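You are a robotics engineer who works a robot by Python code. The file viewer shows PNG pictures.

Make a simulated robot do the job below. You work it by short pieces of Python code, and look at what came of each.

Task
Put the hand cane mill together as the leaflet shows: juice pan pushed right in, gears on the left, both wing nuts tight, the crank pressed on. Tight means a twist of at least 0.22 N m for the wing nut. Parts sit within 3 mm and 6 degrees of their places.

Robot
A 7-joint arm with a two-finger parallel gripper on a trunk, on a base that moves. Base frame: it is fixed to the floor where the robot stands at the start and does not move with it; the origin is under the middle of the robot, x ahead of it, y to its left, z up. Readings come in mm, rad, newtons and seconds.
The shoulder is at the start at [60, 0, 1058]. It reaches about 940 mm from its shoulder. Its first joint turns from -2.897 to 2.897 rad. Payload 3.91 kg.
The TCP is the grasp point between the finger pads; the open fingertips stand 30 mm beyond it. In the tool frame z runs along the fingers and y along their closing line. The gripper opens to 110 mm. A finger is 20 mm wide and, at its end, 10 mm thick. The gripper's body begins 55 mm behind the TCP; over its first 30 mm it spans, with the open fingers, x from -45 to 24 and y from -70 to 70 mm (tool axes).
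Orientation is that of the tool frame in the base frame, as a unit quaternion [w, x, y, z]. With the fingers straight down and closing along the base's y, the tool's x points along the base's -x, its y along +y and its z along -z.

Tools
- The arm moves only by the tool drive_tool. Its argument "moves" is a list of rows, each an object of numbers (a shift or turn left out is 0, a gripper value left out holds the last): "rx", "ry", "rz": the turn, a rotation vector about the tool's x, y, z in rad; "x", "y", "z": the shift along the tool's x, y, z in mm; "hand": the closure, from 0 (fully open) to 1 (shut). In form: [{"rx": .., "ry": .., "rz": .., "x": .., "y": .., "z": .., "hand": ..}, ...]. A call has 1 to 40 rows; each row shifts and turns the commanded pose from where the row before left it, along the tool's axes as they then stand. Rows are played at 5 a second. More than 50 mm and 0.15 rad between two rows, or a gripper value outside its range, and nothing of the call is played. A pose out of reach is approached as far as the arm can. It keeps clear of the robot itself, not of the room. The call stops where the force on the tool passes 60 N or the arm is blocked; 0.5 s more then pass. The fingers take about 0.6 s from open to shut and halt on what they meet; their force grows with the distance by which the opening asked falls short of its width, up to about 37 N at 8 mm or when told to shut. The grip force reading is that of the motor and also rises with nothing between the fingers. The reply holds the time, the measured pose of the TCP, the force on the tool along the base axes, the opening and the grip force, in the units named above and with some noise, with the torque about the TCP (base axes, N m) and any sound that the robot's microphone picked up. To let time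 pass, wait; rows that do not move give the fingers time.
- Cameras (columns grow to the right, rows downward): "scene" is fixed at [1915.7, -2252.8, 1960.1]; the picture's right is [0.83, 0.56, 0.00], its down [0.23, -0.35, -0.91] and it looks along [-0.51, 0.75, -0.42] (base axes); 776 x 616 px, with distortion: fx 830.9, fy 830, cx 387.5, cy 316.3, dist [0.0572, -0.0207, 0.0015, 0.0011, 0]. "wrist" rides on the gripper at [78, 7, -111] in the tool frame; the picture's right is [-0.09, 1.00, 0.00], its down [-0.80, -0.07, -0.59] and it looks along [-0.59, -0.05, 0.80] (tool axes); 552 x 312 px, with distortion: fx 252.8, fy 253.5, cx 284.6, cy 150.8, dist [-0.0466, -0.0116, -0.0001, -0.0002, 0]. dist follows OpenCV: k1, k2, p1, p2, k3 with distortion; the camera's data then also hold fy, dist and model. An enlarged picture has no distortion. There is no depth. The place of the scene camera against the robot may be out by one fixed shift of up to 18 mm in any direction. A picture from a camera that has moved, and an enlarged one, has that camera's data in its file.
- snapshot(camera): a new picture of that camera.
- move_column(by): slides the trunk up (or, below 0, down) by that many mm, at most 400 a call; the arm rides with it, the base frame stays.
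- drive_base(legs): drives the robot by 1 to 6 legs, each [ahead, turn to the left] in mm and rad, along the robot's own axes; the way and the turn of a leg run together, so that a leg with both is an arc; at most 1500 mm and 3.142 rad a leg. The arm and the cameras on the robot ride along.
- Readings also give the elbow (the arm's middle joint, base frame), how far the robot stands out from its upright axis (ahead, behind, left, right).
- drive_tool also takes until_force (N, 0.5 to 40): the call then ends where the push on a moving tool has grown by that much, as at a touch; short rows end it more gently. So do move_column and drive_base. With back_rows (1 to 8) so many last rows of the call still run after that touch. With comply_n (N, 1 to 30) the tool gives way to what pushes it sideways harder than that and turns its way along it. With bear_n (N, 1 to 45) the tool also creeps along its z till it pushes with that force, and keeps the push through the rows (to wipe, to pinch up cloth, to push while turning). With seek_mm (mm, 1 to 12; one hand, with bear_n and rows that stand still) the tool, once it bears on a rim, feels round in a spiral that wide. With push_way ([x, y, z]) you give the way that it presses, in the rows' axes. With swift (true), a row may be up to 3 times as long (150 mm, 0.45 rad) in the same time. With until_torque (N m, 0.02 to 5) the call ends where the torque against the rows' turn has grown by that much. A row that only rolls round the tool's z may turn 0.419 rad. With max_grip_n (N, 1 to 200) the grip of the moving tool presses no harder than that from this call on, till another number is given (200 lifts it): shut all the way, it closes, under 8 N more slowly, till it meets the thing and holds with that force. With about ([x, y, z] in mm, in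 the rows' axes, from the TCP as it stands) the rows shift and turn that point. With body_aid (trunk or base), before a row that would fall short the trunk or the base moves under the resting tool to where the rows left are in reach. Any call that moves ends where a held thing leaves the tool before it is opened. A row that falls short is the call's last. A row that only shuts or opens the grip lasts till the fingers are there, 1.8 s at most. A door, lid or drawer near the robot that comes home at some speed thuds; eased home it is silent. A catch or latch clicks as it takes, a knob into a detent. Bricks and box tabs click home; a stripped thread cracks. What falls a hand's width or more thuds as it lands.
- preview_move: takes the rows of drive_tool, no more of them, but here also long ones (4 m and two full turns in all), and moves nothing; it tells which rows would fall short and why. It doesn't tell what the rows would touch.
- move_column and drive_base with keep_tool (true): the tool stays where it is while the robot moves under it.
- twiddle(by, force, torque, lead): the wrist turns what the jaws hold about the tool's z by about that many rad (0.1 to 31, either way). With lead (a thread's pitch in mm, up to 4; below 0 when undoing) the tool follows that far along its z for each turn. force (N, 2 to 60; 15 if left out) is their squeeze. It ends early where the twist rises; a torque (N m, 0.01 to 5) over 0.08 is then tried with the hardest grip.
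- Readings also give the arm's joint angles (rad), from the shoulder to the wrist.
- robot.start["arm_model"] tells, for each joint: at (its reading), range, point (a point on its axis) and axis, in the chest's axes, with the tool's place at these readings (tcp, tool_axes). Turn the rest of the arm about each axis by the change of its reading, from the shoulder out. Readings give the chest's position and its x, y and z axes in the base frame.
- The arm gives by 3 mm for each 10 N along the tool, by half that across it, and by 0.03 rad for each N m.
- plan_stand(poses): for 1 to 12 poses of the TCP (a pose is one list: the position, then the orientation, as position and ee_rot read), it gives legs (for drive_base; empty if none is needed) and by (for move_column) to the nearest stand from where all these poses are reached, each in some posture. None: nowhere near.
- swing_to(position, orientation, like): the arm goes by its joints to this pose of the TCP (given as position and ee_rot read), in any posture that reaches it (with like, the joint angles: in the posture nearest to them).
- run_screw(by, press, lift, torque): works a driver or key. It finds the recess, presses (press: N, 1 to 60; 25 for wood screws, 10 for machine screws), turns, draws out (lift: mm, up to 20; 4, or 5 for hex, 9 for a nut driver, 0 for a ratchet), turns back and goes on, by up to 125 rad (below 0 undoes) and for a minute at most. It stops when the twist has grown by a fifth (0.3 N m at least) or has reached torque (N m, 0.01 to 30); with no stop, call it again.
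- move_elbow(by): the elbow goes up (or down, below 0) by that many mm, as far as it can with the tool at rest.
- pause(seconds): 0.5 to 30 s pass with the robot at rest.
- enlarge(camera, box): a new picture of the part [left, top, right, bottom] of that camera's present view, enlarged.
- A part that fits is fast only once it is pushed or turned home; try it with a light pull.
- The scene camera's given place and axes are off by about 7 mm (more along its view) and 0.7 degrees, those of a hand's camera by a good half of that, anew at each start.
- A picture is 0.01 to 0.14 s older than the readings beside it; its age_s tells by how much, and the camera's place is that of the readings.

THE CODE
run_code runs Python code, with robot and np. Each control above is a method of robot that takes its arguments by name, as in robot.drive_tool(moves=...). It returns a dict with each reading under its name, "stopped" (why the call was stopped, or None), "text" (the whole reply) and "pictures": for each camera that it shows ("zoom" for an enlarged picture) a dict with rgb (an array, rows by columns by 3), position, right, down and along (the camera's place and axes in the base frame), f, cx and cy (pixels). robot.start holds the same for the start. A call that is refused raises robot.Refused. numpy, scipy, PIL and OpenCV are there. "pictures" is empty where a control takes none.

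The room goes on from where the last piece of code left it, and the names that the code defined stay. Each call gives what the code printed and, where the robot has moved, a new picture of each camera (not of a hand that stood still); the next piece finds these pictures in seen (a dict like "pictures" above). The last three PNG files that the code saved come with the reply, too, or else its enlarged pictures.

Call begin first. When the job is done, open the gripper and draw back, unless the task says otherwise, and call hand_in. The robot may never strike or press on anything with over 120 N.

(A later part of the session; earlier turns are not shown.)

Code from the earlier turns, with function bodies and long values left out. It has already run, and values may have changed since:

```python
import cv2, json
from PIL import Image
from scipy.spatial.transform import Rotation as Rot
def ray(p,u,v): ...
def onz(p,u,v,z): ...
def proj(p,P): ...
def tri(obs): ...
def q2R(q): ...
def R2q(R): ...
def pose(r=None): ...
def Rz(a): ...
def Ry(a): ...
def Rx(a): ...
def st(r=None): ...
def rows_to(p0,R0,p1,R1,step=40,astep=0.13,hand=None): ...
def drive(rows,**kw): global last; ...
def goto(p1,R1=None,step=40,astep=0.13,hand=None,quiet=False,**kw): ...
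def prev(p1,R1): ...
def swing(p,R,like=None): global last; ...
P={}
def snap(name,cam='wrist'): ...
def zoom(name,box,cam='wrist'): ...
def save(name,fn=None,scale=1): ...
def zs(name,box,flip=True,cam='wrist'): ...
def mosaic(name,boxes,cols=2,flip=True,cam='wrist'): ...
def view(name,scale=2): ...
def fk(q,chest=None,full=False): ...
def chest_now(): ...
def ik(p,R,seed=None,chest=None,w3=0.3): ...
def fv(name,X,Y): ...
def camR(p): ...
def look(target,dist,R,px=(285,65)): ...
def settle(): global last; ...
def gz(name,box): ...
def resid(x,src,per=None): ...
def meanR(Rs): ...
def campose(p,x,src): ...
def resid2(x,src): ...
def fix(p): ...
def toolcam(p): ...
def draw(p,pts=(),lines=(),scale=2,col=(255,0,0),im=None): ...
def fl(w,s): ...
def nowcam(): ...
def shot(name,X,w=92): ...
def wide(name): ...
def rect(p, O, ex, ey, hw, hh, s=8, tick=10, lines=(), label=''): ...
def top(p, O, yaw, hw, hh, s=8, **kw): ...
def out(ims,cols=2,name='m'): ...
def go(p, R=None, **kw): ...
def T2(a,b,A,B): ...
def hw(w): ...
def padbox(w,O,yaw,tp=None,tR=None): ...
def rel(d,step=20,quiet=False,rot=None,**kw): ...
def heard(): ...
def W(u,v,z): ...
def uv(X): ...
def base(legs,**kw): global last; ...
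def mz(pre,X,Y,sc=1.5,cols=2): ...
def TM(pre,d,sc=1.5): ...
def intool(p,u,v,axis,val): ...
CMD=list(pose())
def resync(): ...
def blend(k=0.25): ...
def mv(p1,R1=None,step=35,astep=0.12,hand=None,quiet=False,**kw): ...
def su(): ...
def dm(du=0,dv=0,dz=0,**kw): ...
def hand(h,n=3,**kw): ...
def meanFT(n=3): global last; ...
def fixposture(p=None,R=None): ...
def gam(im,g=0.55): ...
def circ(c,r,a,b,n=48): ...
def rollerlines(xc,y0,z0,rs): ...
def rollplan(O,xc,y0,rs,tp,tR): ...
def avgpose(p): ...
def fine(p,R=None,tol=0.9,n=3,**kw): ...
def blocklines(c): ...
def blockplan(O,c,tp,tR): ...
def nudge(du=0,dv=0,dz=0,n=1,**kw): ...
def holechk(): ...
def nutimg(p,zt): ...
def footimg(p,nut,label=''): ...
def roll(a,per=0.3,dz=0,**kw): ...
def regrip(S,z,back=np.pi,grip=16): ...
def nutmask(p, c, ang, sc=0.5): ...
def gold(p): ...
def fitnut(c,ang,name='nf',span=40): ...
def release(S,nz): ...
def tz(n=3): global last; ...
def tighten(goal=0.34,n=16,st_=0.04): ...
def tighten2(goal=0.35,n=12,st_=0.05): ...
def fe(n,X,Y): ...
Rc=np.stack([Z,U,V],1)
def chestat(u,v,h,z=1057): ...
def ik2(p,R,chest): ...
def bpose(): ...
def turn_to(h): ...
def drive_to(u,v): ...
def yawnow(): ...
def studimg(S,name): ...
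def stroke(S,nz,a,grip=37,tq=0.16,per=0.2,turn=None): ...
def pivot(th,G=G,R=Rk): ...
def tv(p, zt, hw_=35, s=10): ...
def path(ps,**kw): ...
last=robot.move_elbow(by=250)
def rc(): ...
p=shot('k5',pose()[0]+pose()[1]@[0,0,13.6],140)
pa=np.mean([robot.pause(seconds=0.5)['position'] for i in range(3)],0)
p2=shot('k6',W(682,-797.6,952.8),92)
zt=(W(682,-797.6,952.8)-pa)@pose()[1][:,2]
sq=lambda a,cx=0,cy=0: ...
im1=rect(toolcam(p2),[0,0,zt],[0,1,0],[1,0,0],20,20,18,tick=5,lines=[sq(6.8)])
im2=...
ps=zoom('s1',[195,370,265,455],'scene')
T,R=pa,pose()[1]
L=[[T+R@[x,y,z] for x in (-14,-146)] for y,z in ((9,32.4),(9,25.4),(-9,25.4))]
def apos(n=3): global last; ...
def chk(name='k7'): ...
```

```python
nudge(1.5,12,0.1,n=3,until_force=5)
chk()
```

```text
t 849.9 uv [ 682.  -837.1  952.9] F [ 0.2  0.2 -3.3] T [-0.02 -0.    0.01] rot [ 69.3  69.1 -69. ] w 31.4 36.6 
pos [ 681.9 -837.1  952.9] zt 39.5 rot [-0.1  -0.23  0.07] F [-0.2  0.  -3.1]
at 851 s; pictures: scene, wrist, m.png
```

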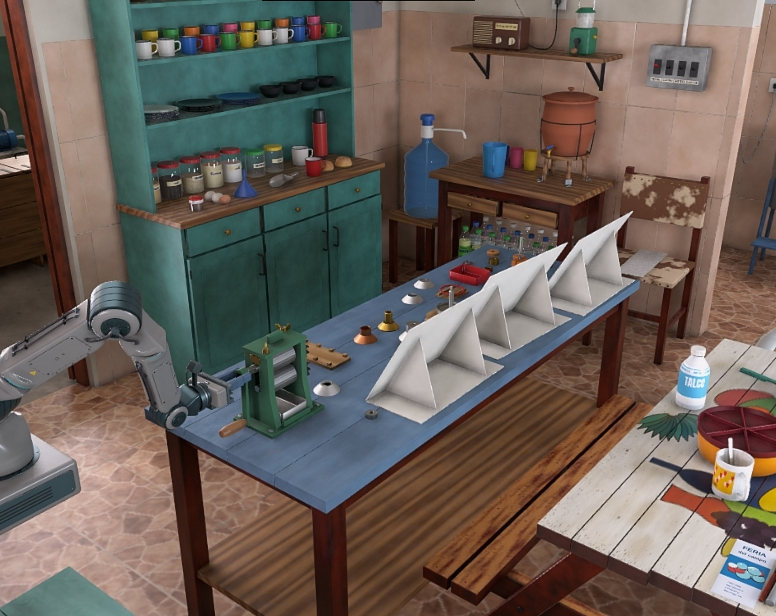

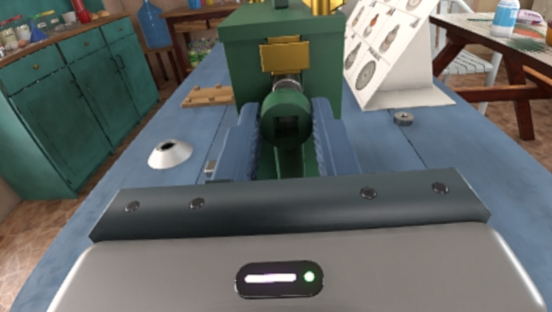

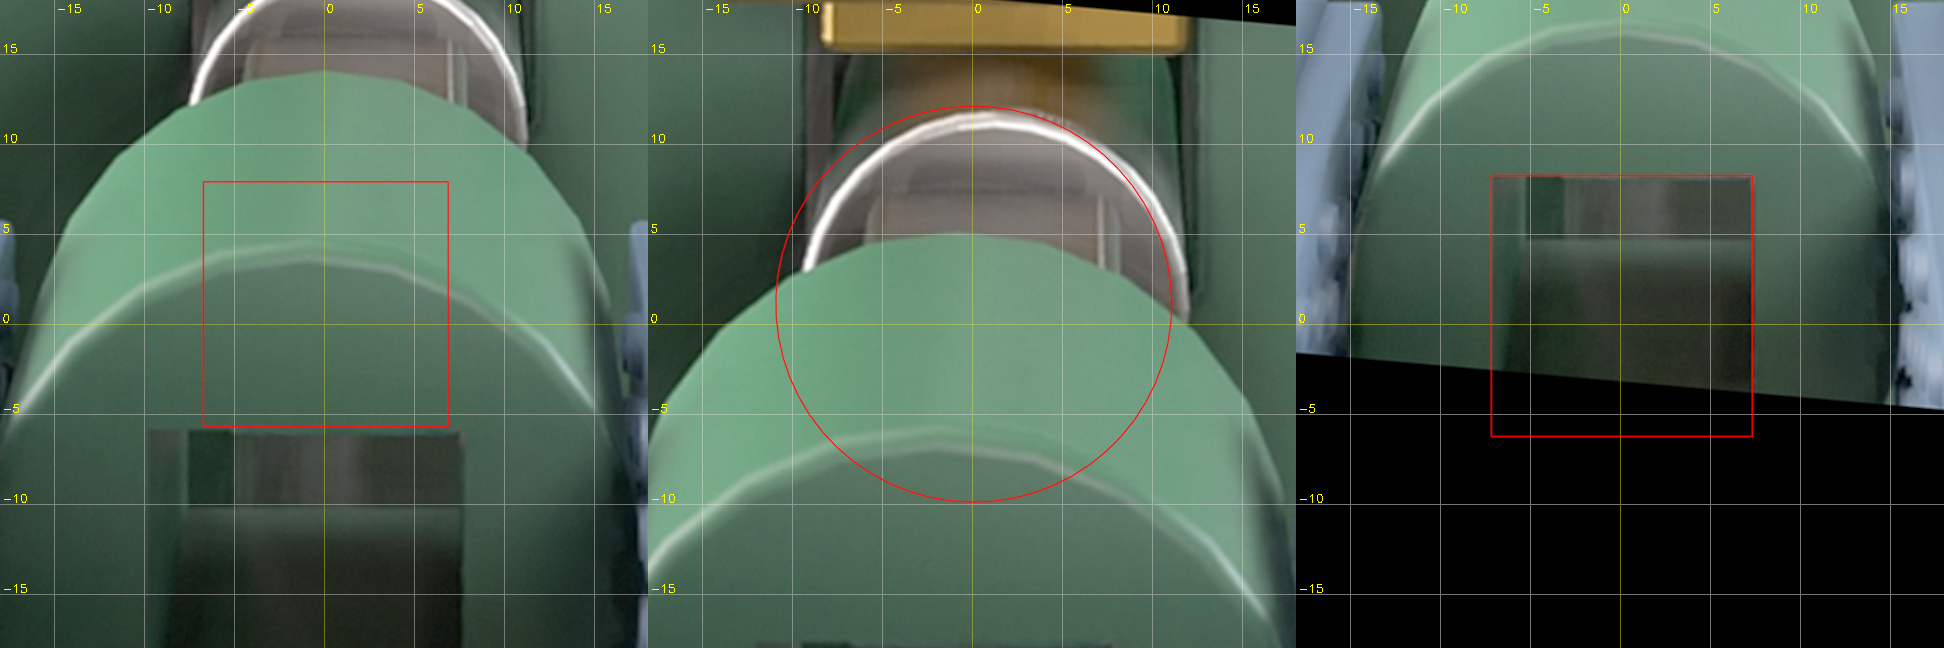

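```python
nudge(1.1,4,0.0,n=2,until_force=5)
chk()
```

```text
t 851.6 uv [ 683.6 -833.3  952.9] F [ 0.5  0.1 -2.8] T [ 0.02  0.01 -0.03] rot [ 69.32  69.12 -69.17] w 31.4 36.7 
pos [ 684.3 -833.1  951.9] zt 35.5 rot [ 0.01 -0.11  0.07] F [ 0.1 -0.5 -3.2]
at 853 s; pictures: scene, wrist, m.png
```

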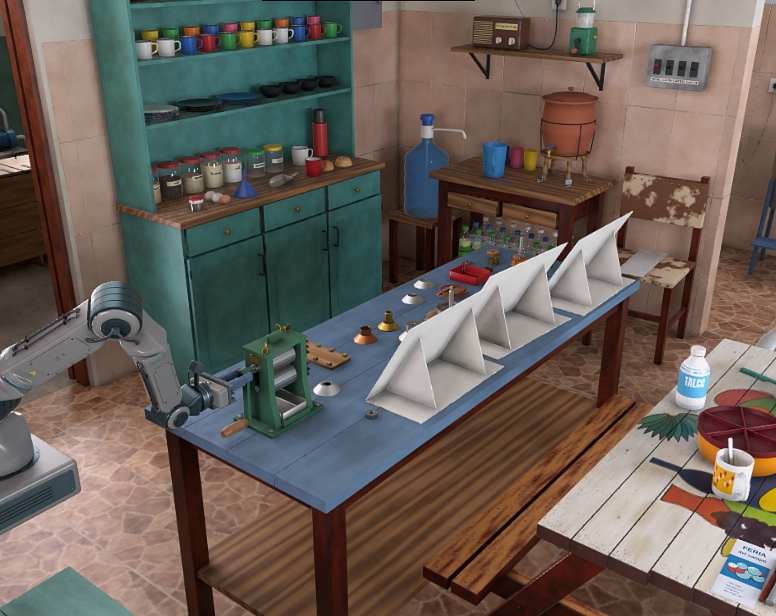

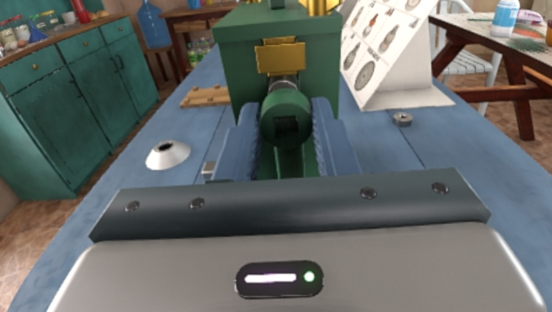

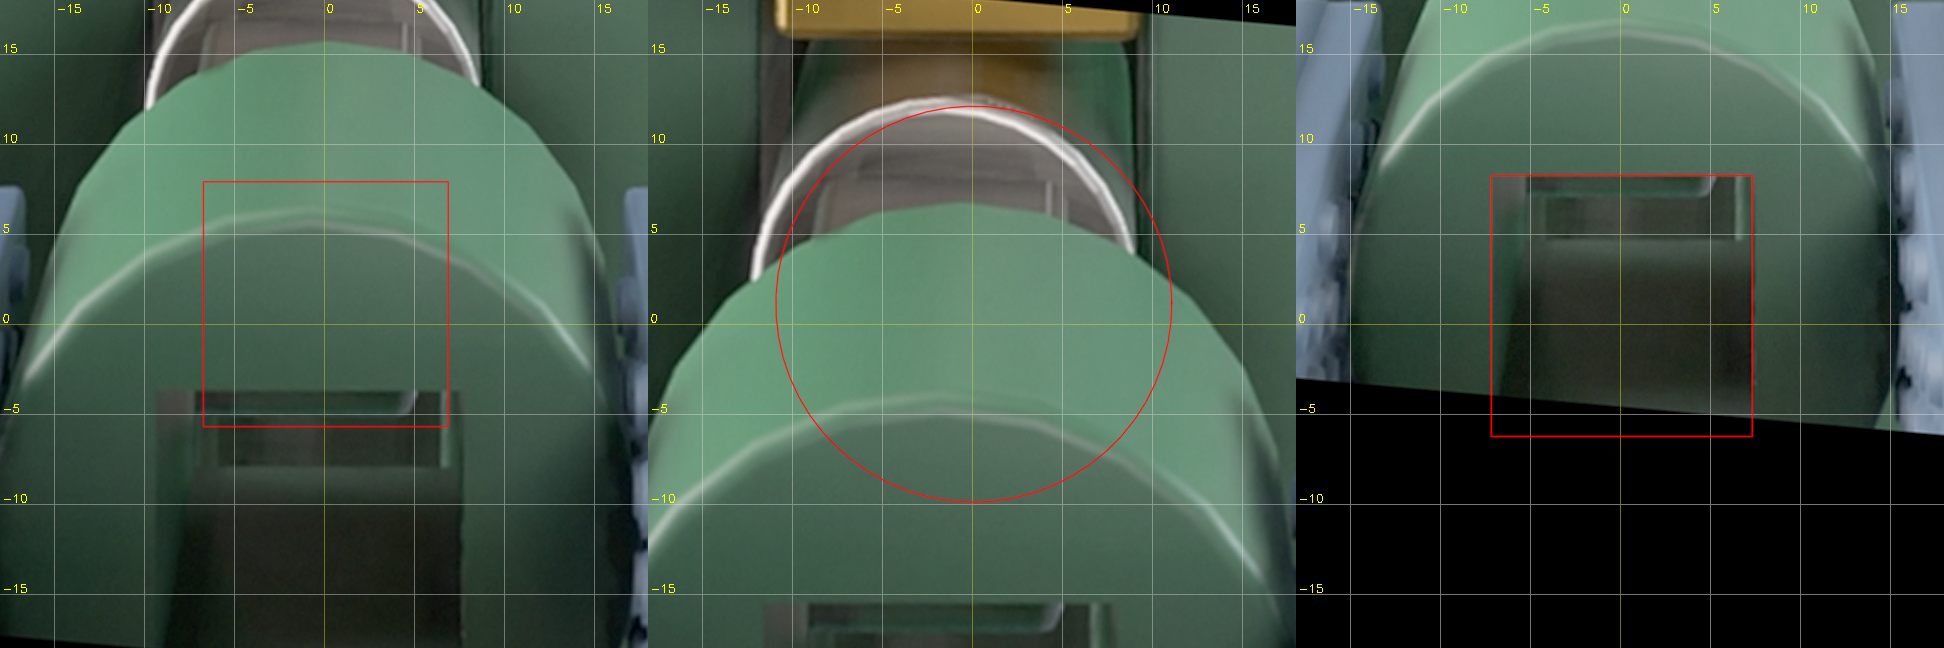

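```python
nudge(-1.3,0.5,0.6,n=2,until_force=5)
chk()
```

```text
t 853.3 uv [ 681.9 -832.6  953.4] F [ 0.1 -0.5 -3.2] T [ 0.02 -0.01  0.  ] rot [ 69.15  69.23 -69.  ] w 31.4 36.9 
pos [ 682.  -832.5  953.4] zt 34.9 rot [ 0.01 -0.23  0.18] F [-0.  -0.4 -2.8]
at 854 s; pictures: scene, wrist, m.png
```

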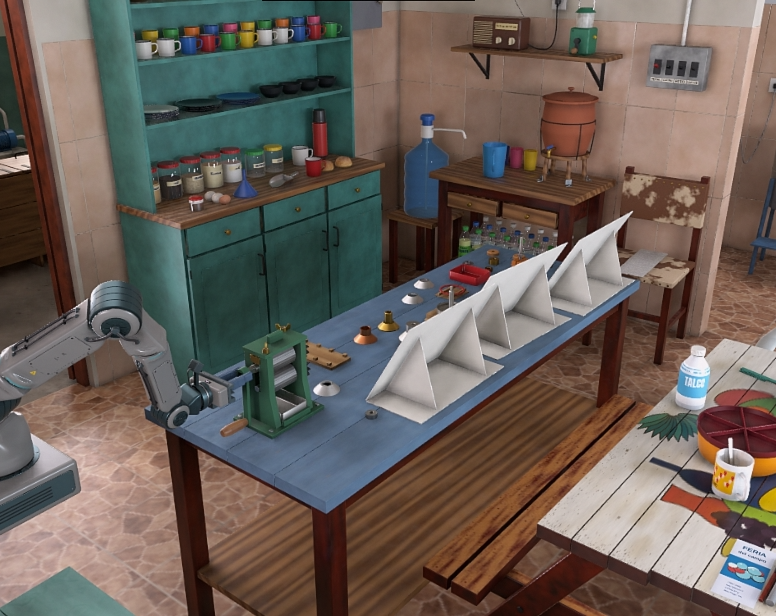

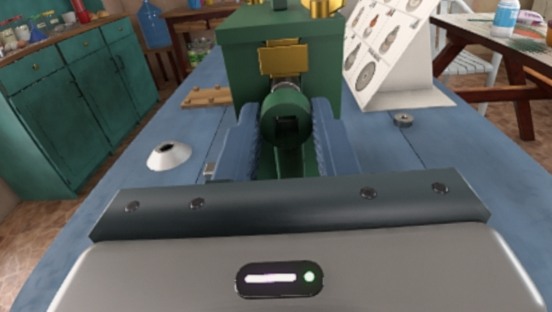

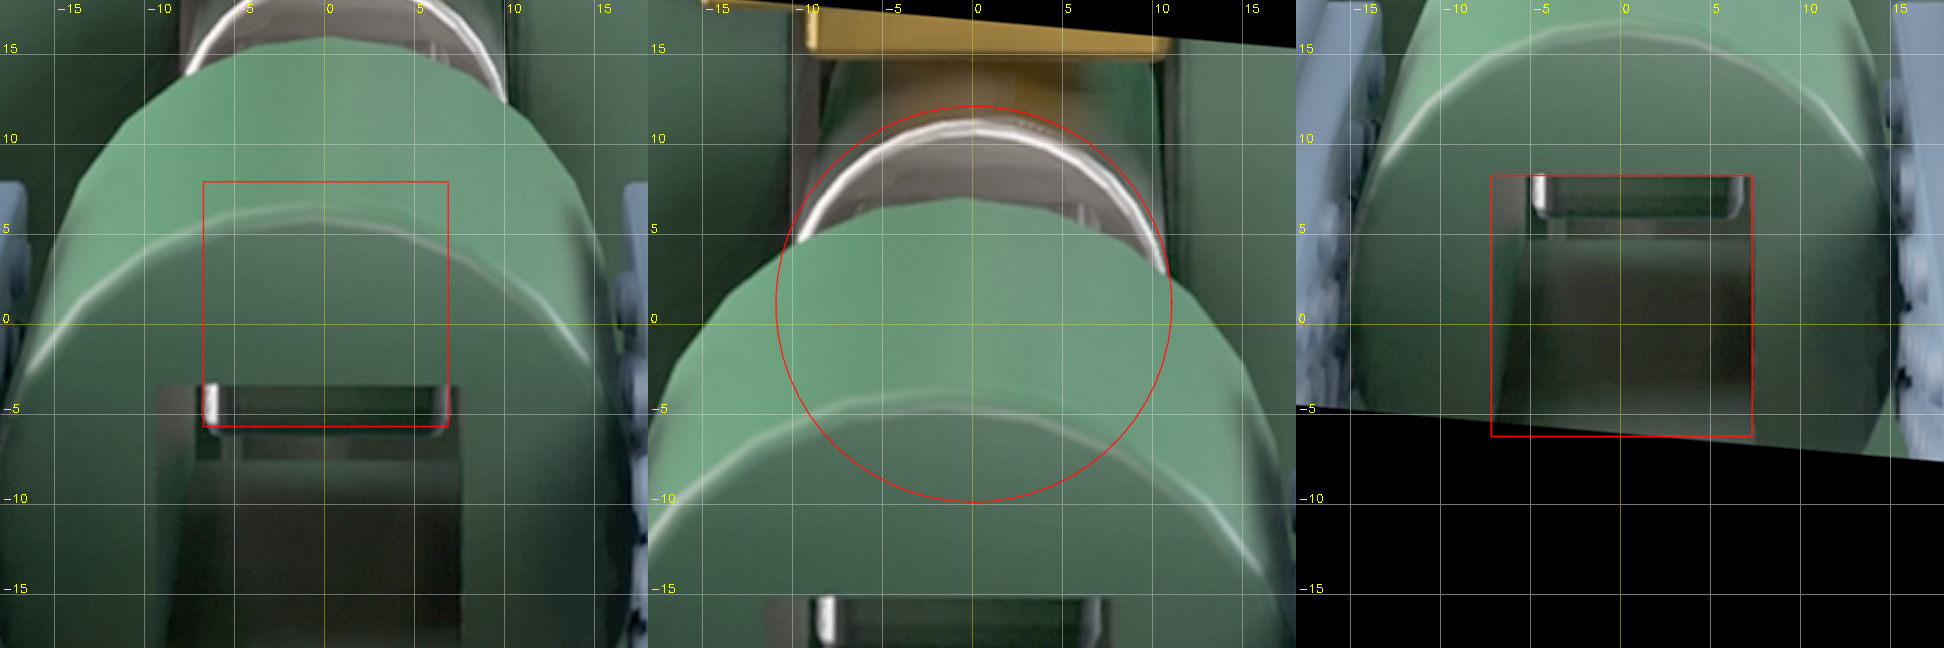

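```python
nudge(0,8,-0.3,n=6,until_force=8)
chk()
```

```text
t 855.8 uv [ 682.1 -824.4  952.8] F [ 0.7 -0.2 -3.2] T [-0.02 -0.   -0.03] rot [ 69.29  69.23 -69.14] w 31.4 37.1 
pos [ 682.2 -824.4  952.8] zt 26.8 rot [ 0.01 -0.23  0.18] F [-0.1  0.4 -2.8]
at 857 s; pictures: scene, wrist, m.png
```

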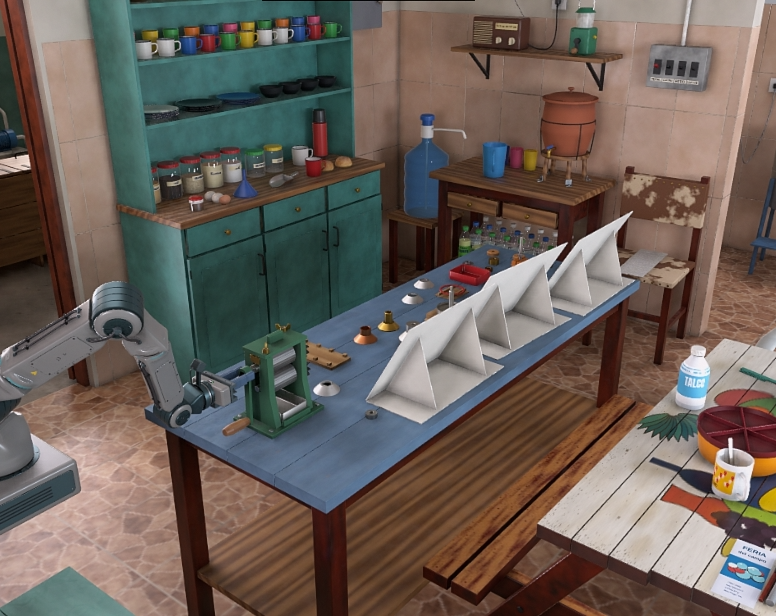

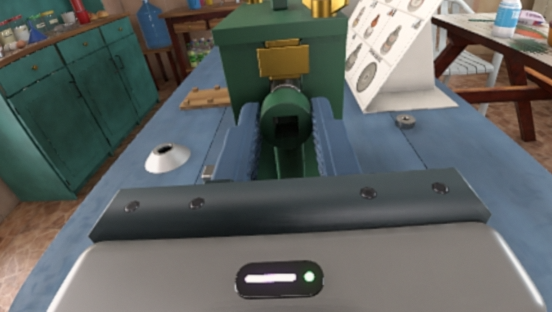

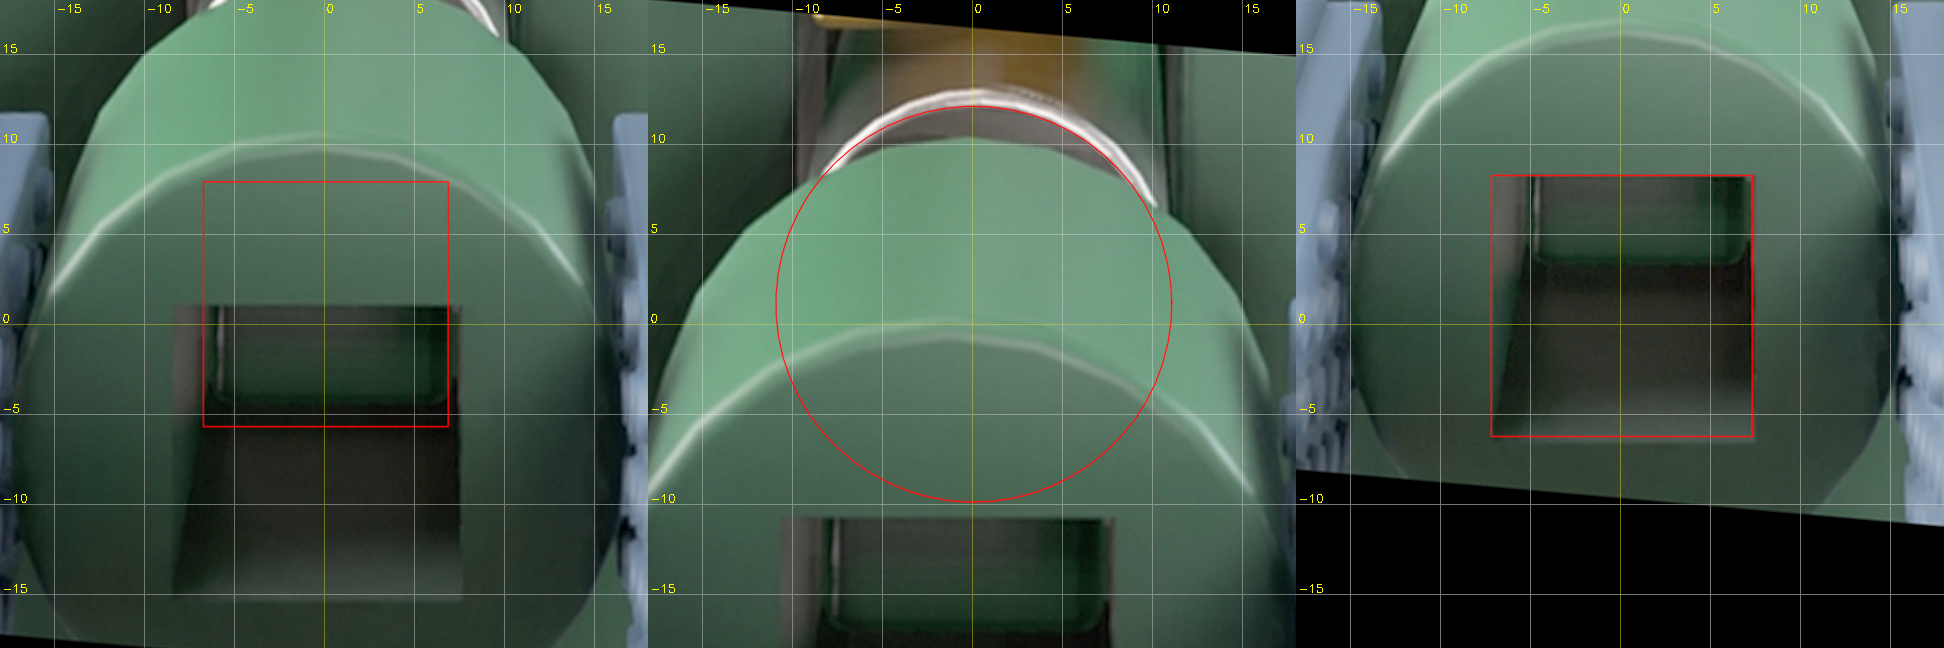

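```python
r=nudge(0,8,0.2,n=6,until_force=8)
if not r['stopped']:
    r=nudge(0,8,0,n=6,until_force=8)
chk()
zs('sc',[205,345,305,445],False,'scene')
```

```text
t 858.4 uv [ 682.3 -817.   952.9] F [-0.4 -1.1 -3.9] T [-0.05 -0.02  0.01] rot [ 69.27  69.07 -69.11] w 31.4 36.8 
t 859.9 uv [ 682.7 -808.8  952.7] F [ 0.2 -0.4 -6.6] T [-0.01  0.02 -0.03] rot [ 69.29  69.09 -69.28] w 31.4 37.4 
pos [ 682.7 -808.8  952.8] zt 11.2 rot [-0.17 -0.07  0.01] F [ 1.6 -0.9 -8.3]
sc (616, 776, 3)
at 861 s; pictures: scene, wrist, m.png, sc.png
```

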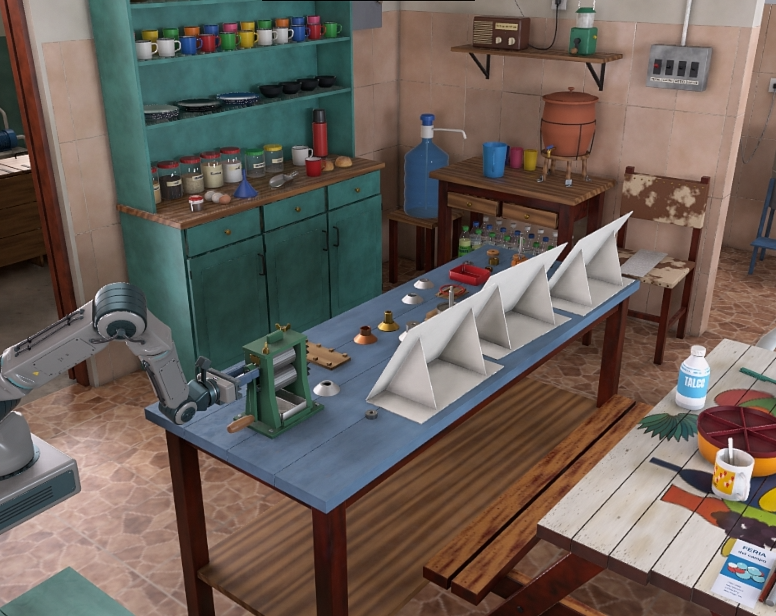

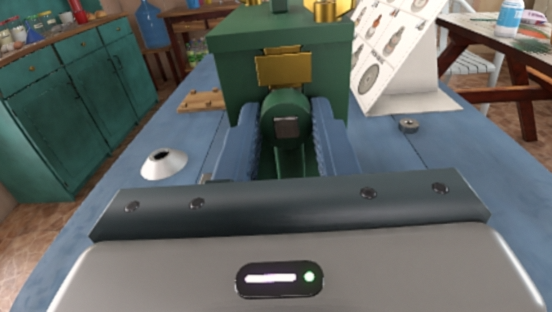

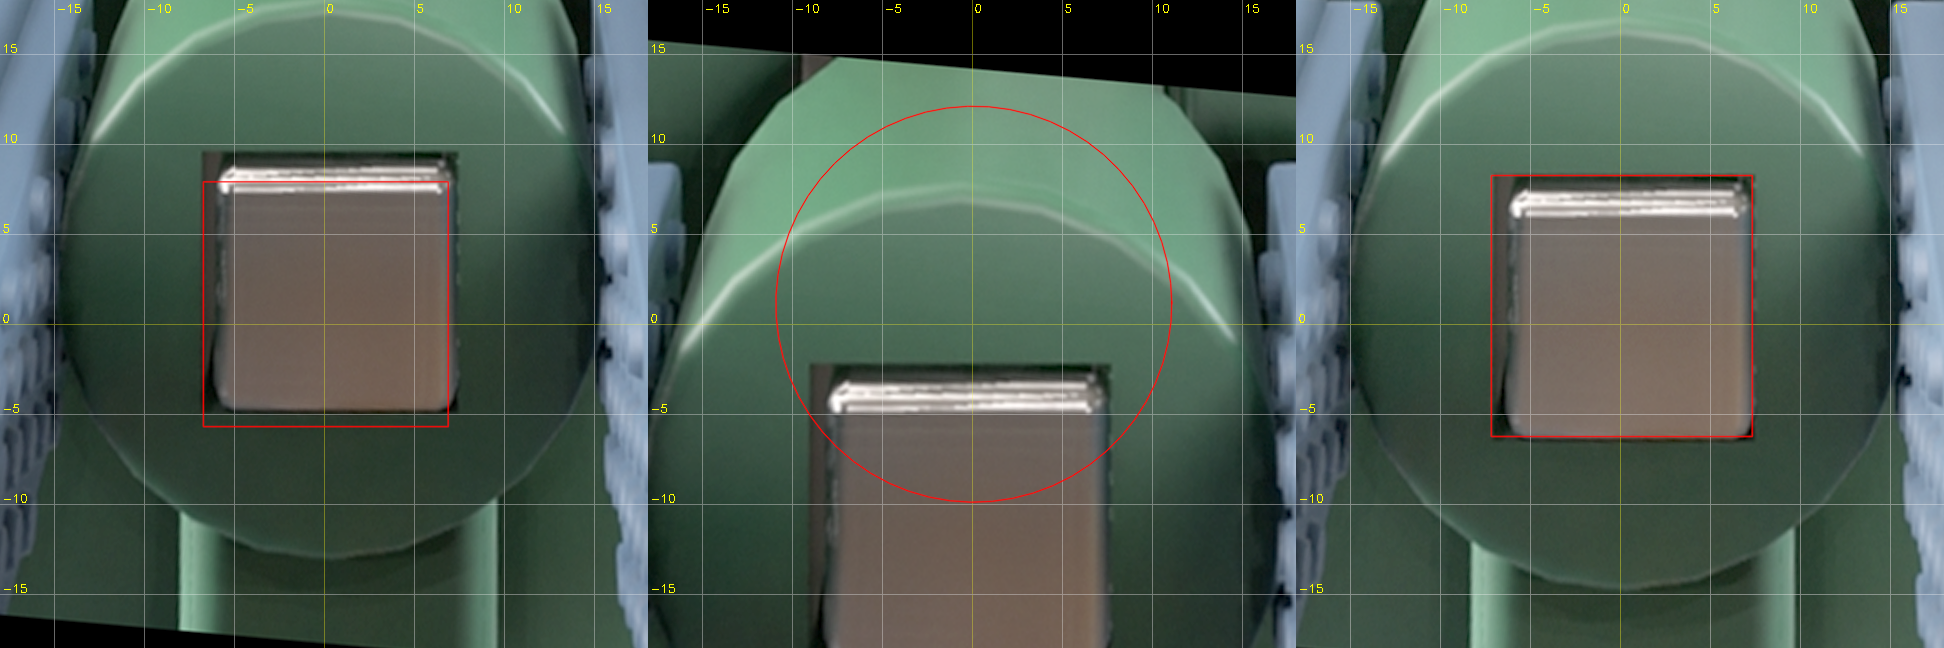

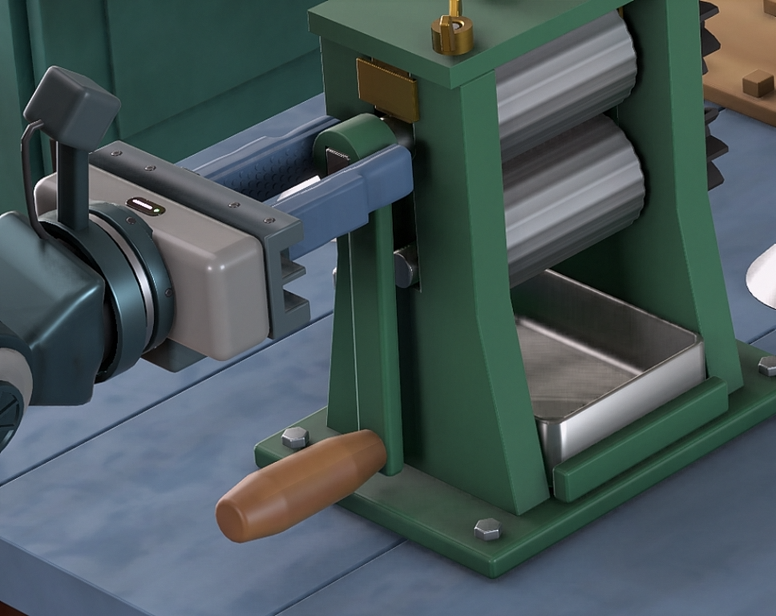

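```python
r=nudge(0.2,6,-0.9,n=6,until_force=15)
print(last['text'])
chk()
```

```text
t 862.3 uv [ 681.4 -806.8  952.8] F [-0.4 -8.6 -5.5] T [ 0.1  -0.03 -0.1 ] rot [ 69.43  69.39 -68.87] w 31.4 36.8 
  >> heard: snap
time: 862.3
position: [596.4, -871.5, 952.8]
ee_rot: [-0.475, 0.522, 0.475, 0.526]
force: [-1.3, -8.5, -5.5]
wrist_torque: [0.1, -0.04, -0.1]
grip_width: 31.4
gripper_force: 36.8
joint angles: [1.016, 0.918, 0.548, 2.171, 2.503, 1.213, -0.269]
elbow: [623.5, -1232.3, 1260.6]
joints allow a turn about the tool's z of: [4.538, -3.491]
trunk travel left (down, up): [-502.0, 108.0]
robot x, y, heading: [338.2, -1456.1, 1.475]
stands out: [633.0, 254.0, 258.0, 342.0]
chest position: [336.9, -1454.2, 1058.7]
chest axes: [[0.0982, 0.9952, 0.0005], [-0.9952, 0.0982, 0.0002], [0.0001, -0.0005, 1.0]]
heard: snap
pos [ 681.4 -806.7  952.8] zt 9.1 rot [ 0.24 -0.22  0.18] F [ 0.4 -9.3 -4.3]
at 863 s; pictures: scene, wrist, m.png
```

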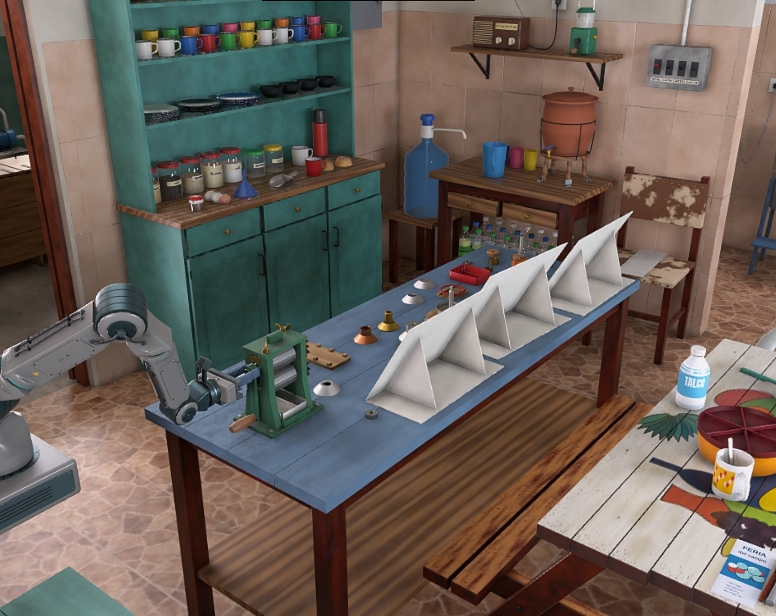

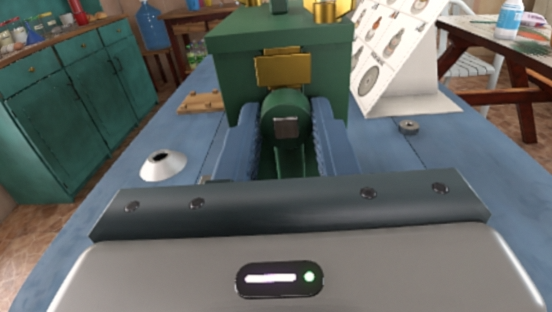

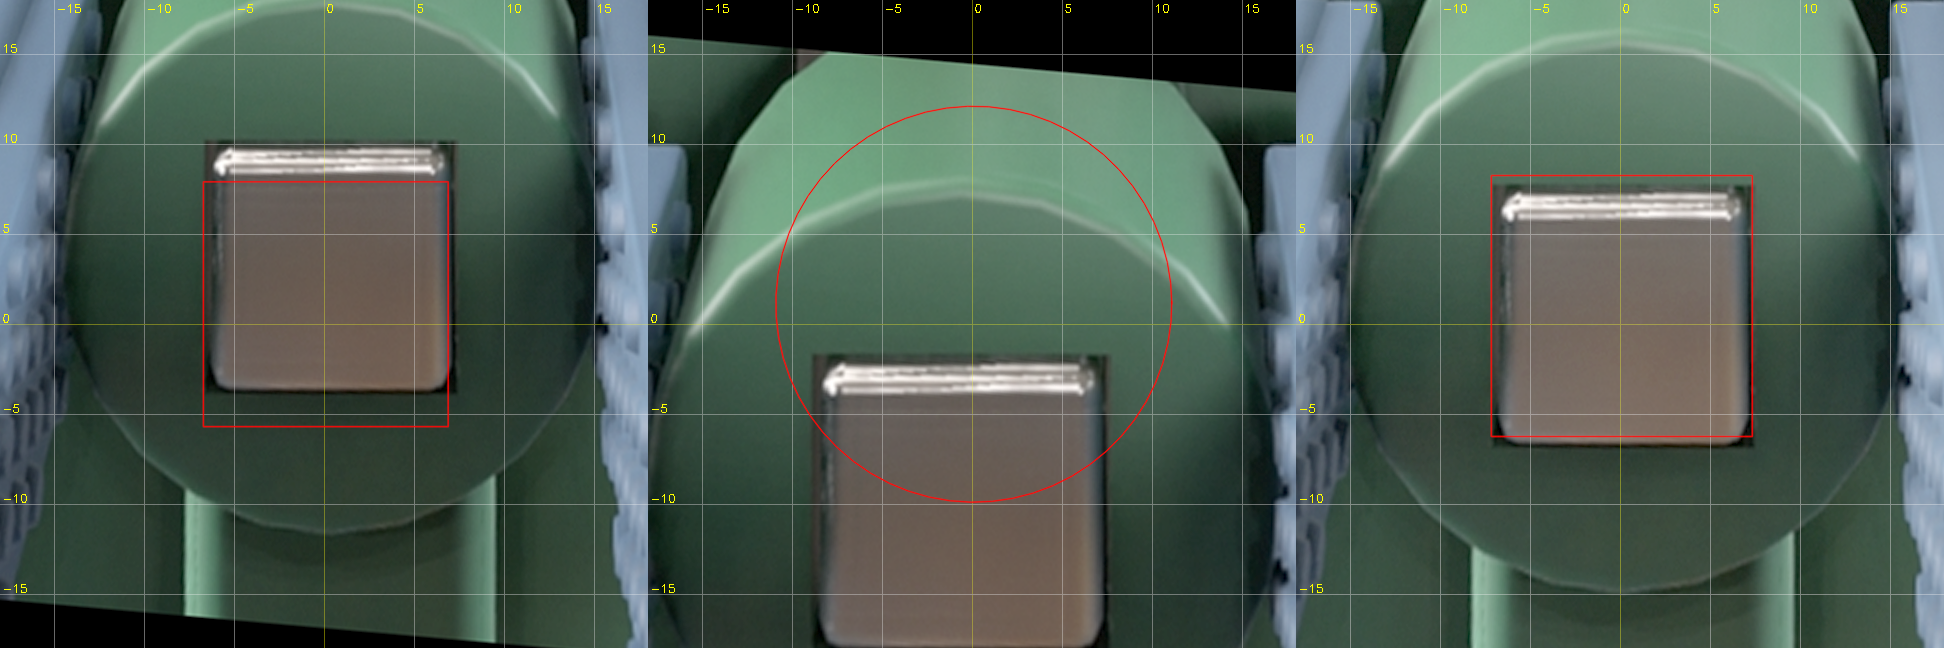

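```python
r=nudge(0,2,-0.2,n=2,until_force=10);meanFT(1)
for i in range(9):
    r=nudge(0,-1.5,0,n=1)
    F,T=meanFT(1)
    if F[1]>4: break
chk()
```

```text
t 864.0 uv [ 681.4 -806.7  952.8] F [ -0.1 -14.5  -4.6] T [0.07 0.02 0.07] rot [ 69.32  69.26 -69.04] w 31.4 37.0 
mean F [  0.42 -14.29  -3.66] T [0.01  0.001 0.15 ] at [ 681.4 -806.7  952.8]
t 864.8 uv [ 681.4 -806.7  952.8] F [ -0.7 -12.8  -3.4] T [0.06 0.01 0.  ] rot [ 69.43  69.24 -69.01] w 31.4 37.3 
mean F [  0.01 -13.27  -3.69] T [ 0.084 -0.032 -0.01 ] at [ 681.4 -806.7  952.8]
t 865.7 uv [ 681.4 -806.7  952.8] F [-1.8 -8.2 -3.6] T [-0.02  0.02  0.1 ] rot [ 69.32  69.26 -69.04] w 31.4 37.1 
mean F [-0.81 -8.17 -4.21] T [0.01  0.001 0.12 ] at [ 681.4 -806.7  952.9]
t 866.6 uv [ 681.4 -806.6  952.8] F [ 0.4 -2.7 -1.9] T [-0.02  0.05  0.08] rot [ 69.43  69.24 -69.01] w 31.4 37.2 
mean F [ 0.91 -3.01 -1.51] T [-0.033  0.027 -0.17 ] at [ 681.4 -806.6  952.8]
t 867.4 uv [ 681.4 -806.6  952.8] F [ 0.1 -1.4  0.5] T [ 0.01 -0.07 -0.2 ] rot [ 69.46  69.27 -68.9 ] w 31.4 36.8 
mean F [ 0.17 -1.3   0.76] T [0.   0.   0.21] at [ 681.4 -806.6  952.8]
t 868.4 uv [ 681.4 -806.6  952.8] F [-0.   4.   3.1] T [-0.02  0.01  0.15] rot [ 69.43  69.24 -69.01] w 31.4 36.8 
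mean F [-0.19  4.52  2.86] T [-0.044 -0.065 -0.16 ] at [ 681.4 -806.7  952.8]
pos [ 681.5 -806.7  952.8] zt 9.1 rot [ 0.24 -0.22  0.18] F [-0.5  4.5  2.8]
at 870 s; pictures: scene, wrist, m.png
```

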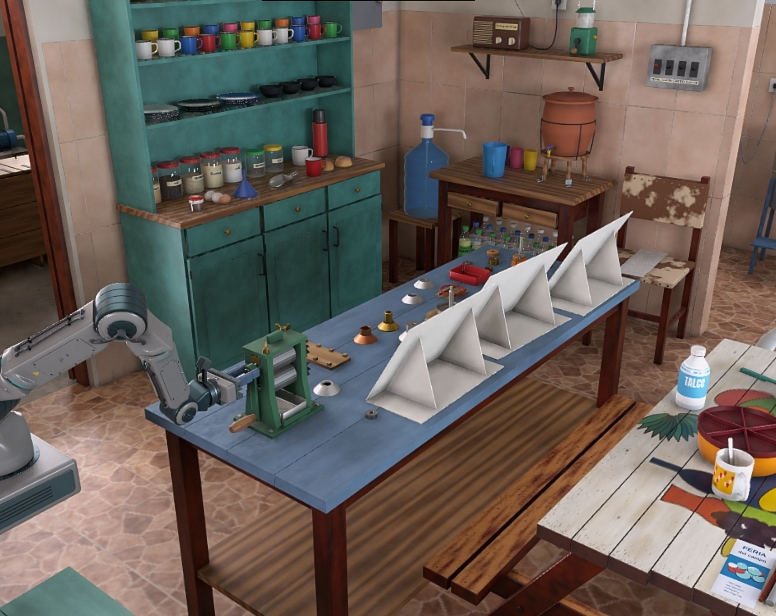

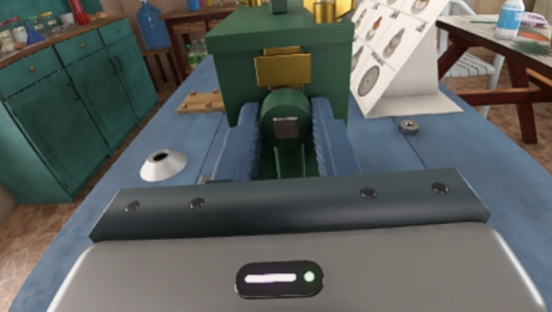

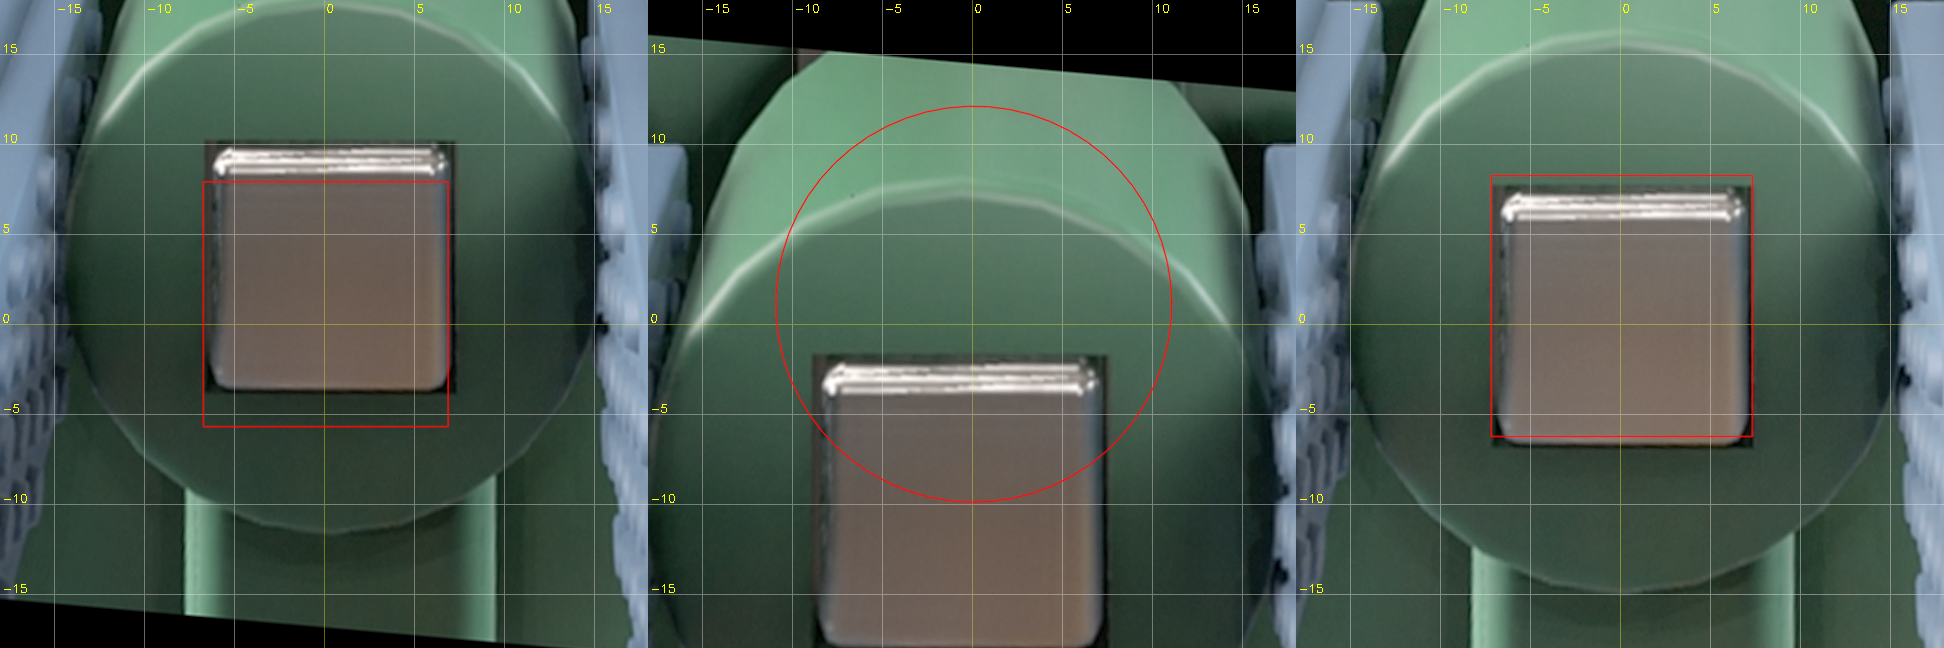

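```python
nudge(0,1.3,0.3,n=1)
hand(hw(60),4)
resync()
mv(W(682,-870,953),Rc,step=12,until_force=8)
pa=apos(2)
p=shot('f1',W(682,-785,950),150)
p0=wide('f0')
out([p['rgb'],cv2.resize(p0['rgb'],None,fx=1.5,fy=1.5)],2,'m')
zs('sc',[205,315,335,445],False,'scene')
```

```text
t 870.4 uv [ 681.5 -806.7  952.8] F [-0.4  1.  -0.8] T [0.2  0.02 0.04] rot [ 69.43  69.24 -69.01] w 31.4 37.1 
t 871.6 uv [ 683.1 -807.1  952.5] F [-0.7  0.  -0.7] T [ 0.01 -0.02  0.02] rot [ 69.46  69.27 -68.9 ] w 60.1 0.0 
t 874.5 uv [ 681.6 -870.2  953.8] F [0.5 0.3 0.3] T [-0.01 -0.    0.01] rot [ 68.87  69.35 -69.42] w 60.1 0.0 
sc (616, 776, 3)
at 876 s; pictures: scene, wrist, m.png, sc.png
```

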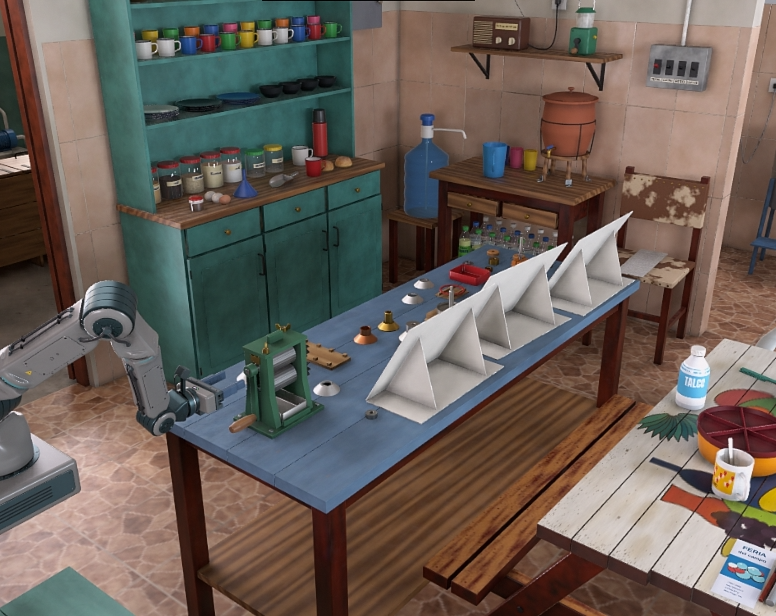

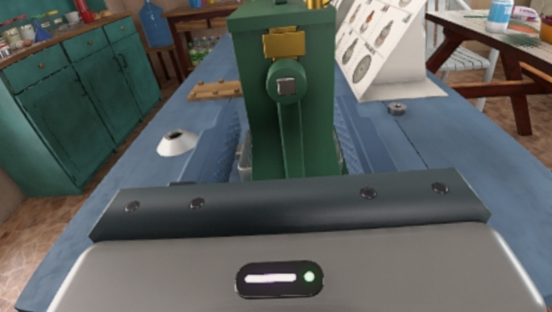

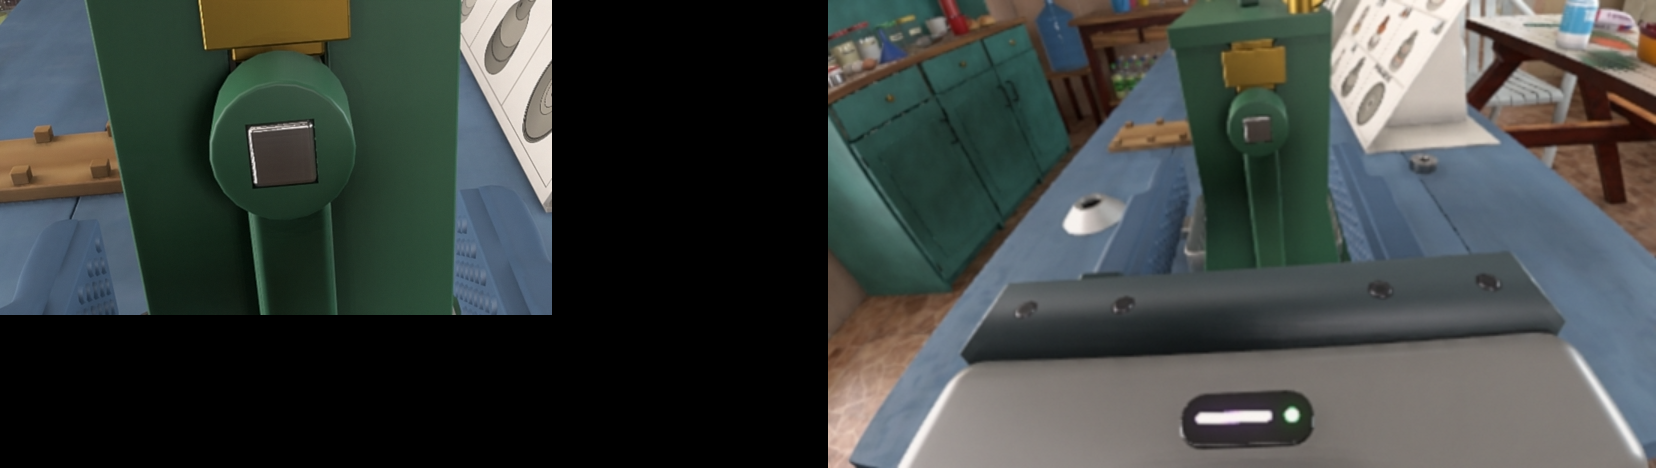

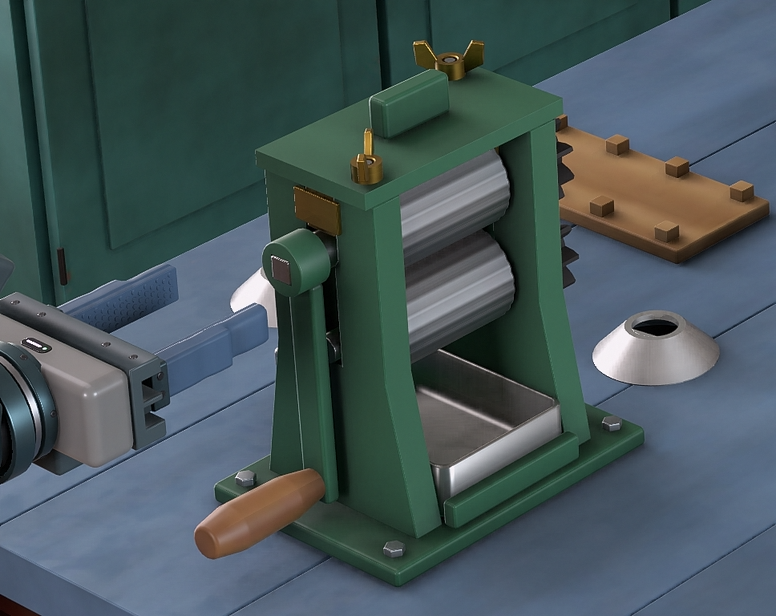

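```python
zs('sc',[190,320,320,450],False,'scene')
zs('sd',[270,335,325,390],False,'scene')
zs('se',[265,385,325,440],False,'scene')
print([k for k in P])
```

```text
sc (616, 776, 3)
sd (616, 776, 3)
se (616, 776, 3)
['a', 'z1', 'L20', 'L21', 'L22', 'L23', 'L10', 'L11', 'L12', 'L13', 'L30', 'L31', 'L32', 'L33', 'L40', 'L41', 'L42', 'L43', 'v1', 'v2', 'v3', 's1', 'v4', 'v5', 'v6', 'z', 'c0', 'c1', 'c2', 'c3', 'c4', 'c5', 'c6', 'c7', 'c8', 'c9', 'c10', 'c11', 'c12', 'f', 'f0', 'f1', 'f2', 'f3', 'b0', 'b1', 'w', 'b2', 'b3', 'b4', 'b5', 'g', 'g2', 'F0', 'F1', 'F2', 'F3', 'Q0', 'Q1', 'p0', 'w0', 'p1', 'p2', 'a0', 'a1', 'r0', 'r1', 'r2', 'r3', 'r3b', 'r4', 'g1', 'g3', 'g4', 'a2', 'g5', 't0', 't1', 't2', 'u0', 'u1', 'n0', 'n1', 'g0', 's0', 's2', 'nf', 'e0', 'e1', 'e2', 'k0', 'q0', 'q1', 'k1', 'k2', 'k3', 'k4', 'k5', 'sc', 'k6', 'k7', 'sd', 'se']
at 876 s; pictures: sc.png, sd.png, se.png
```

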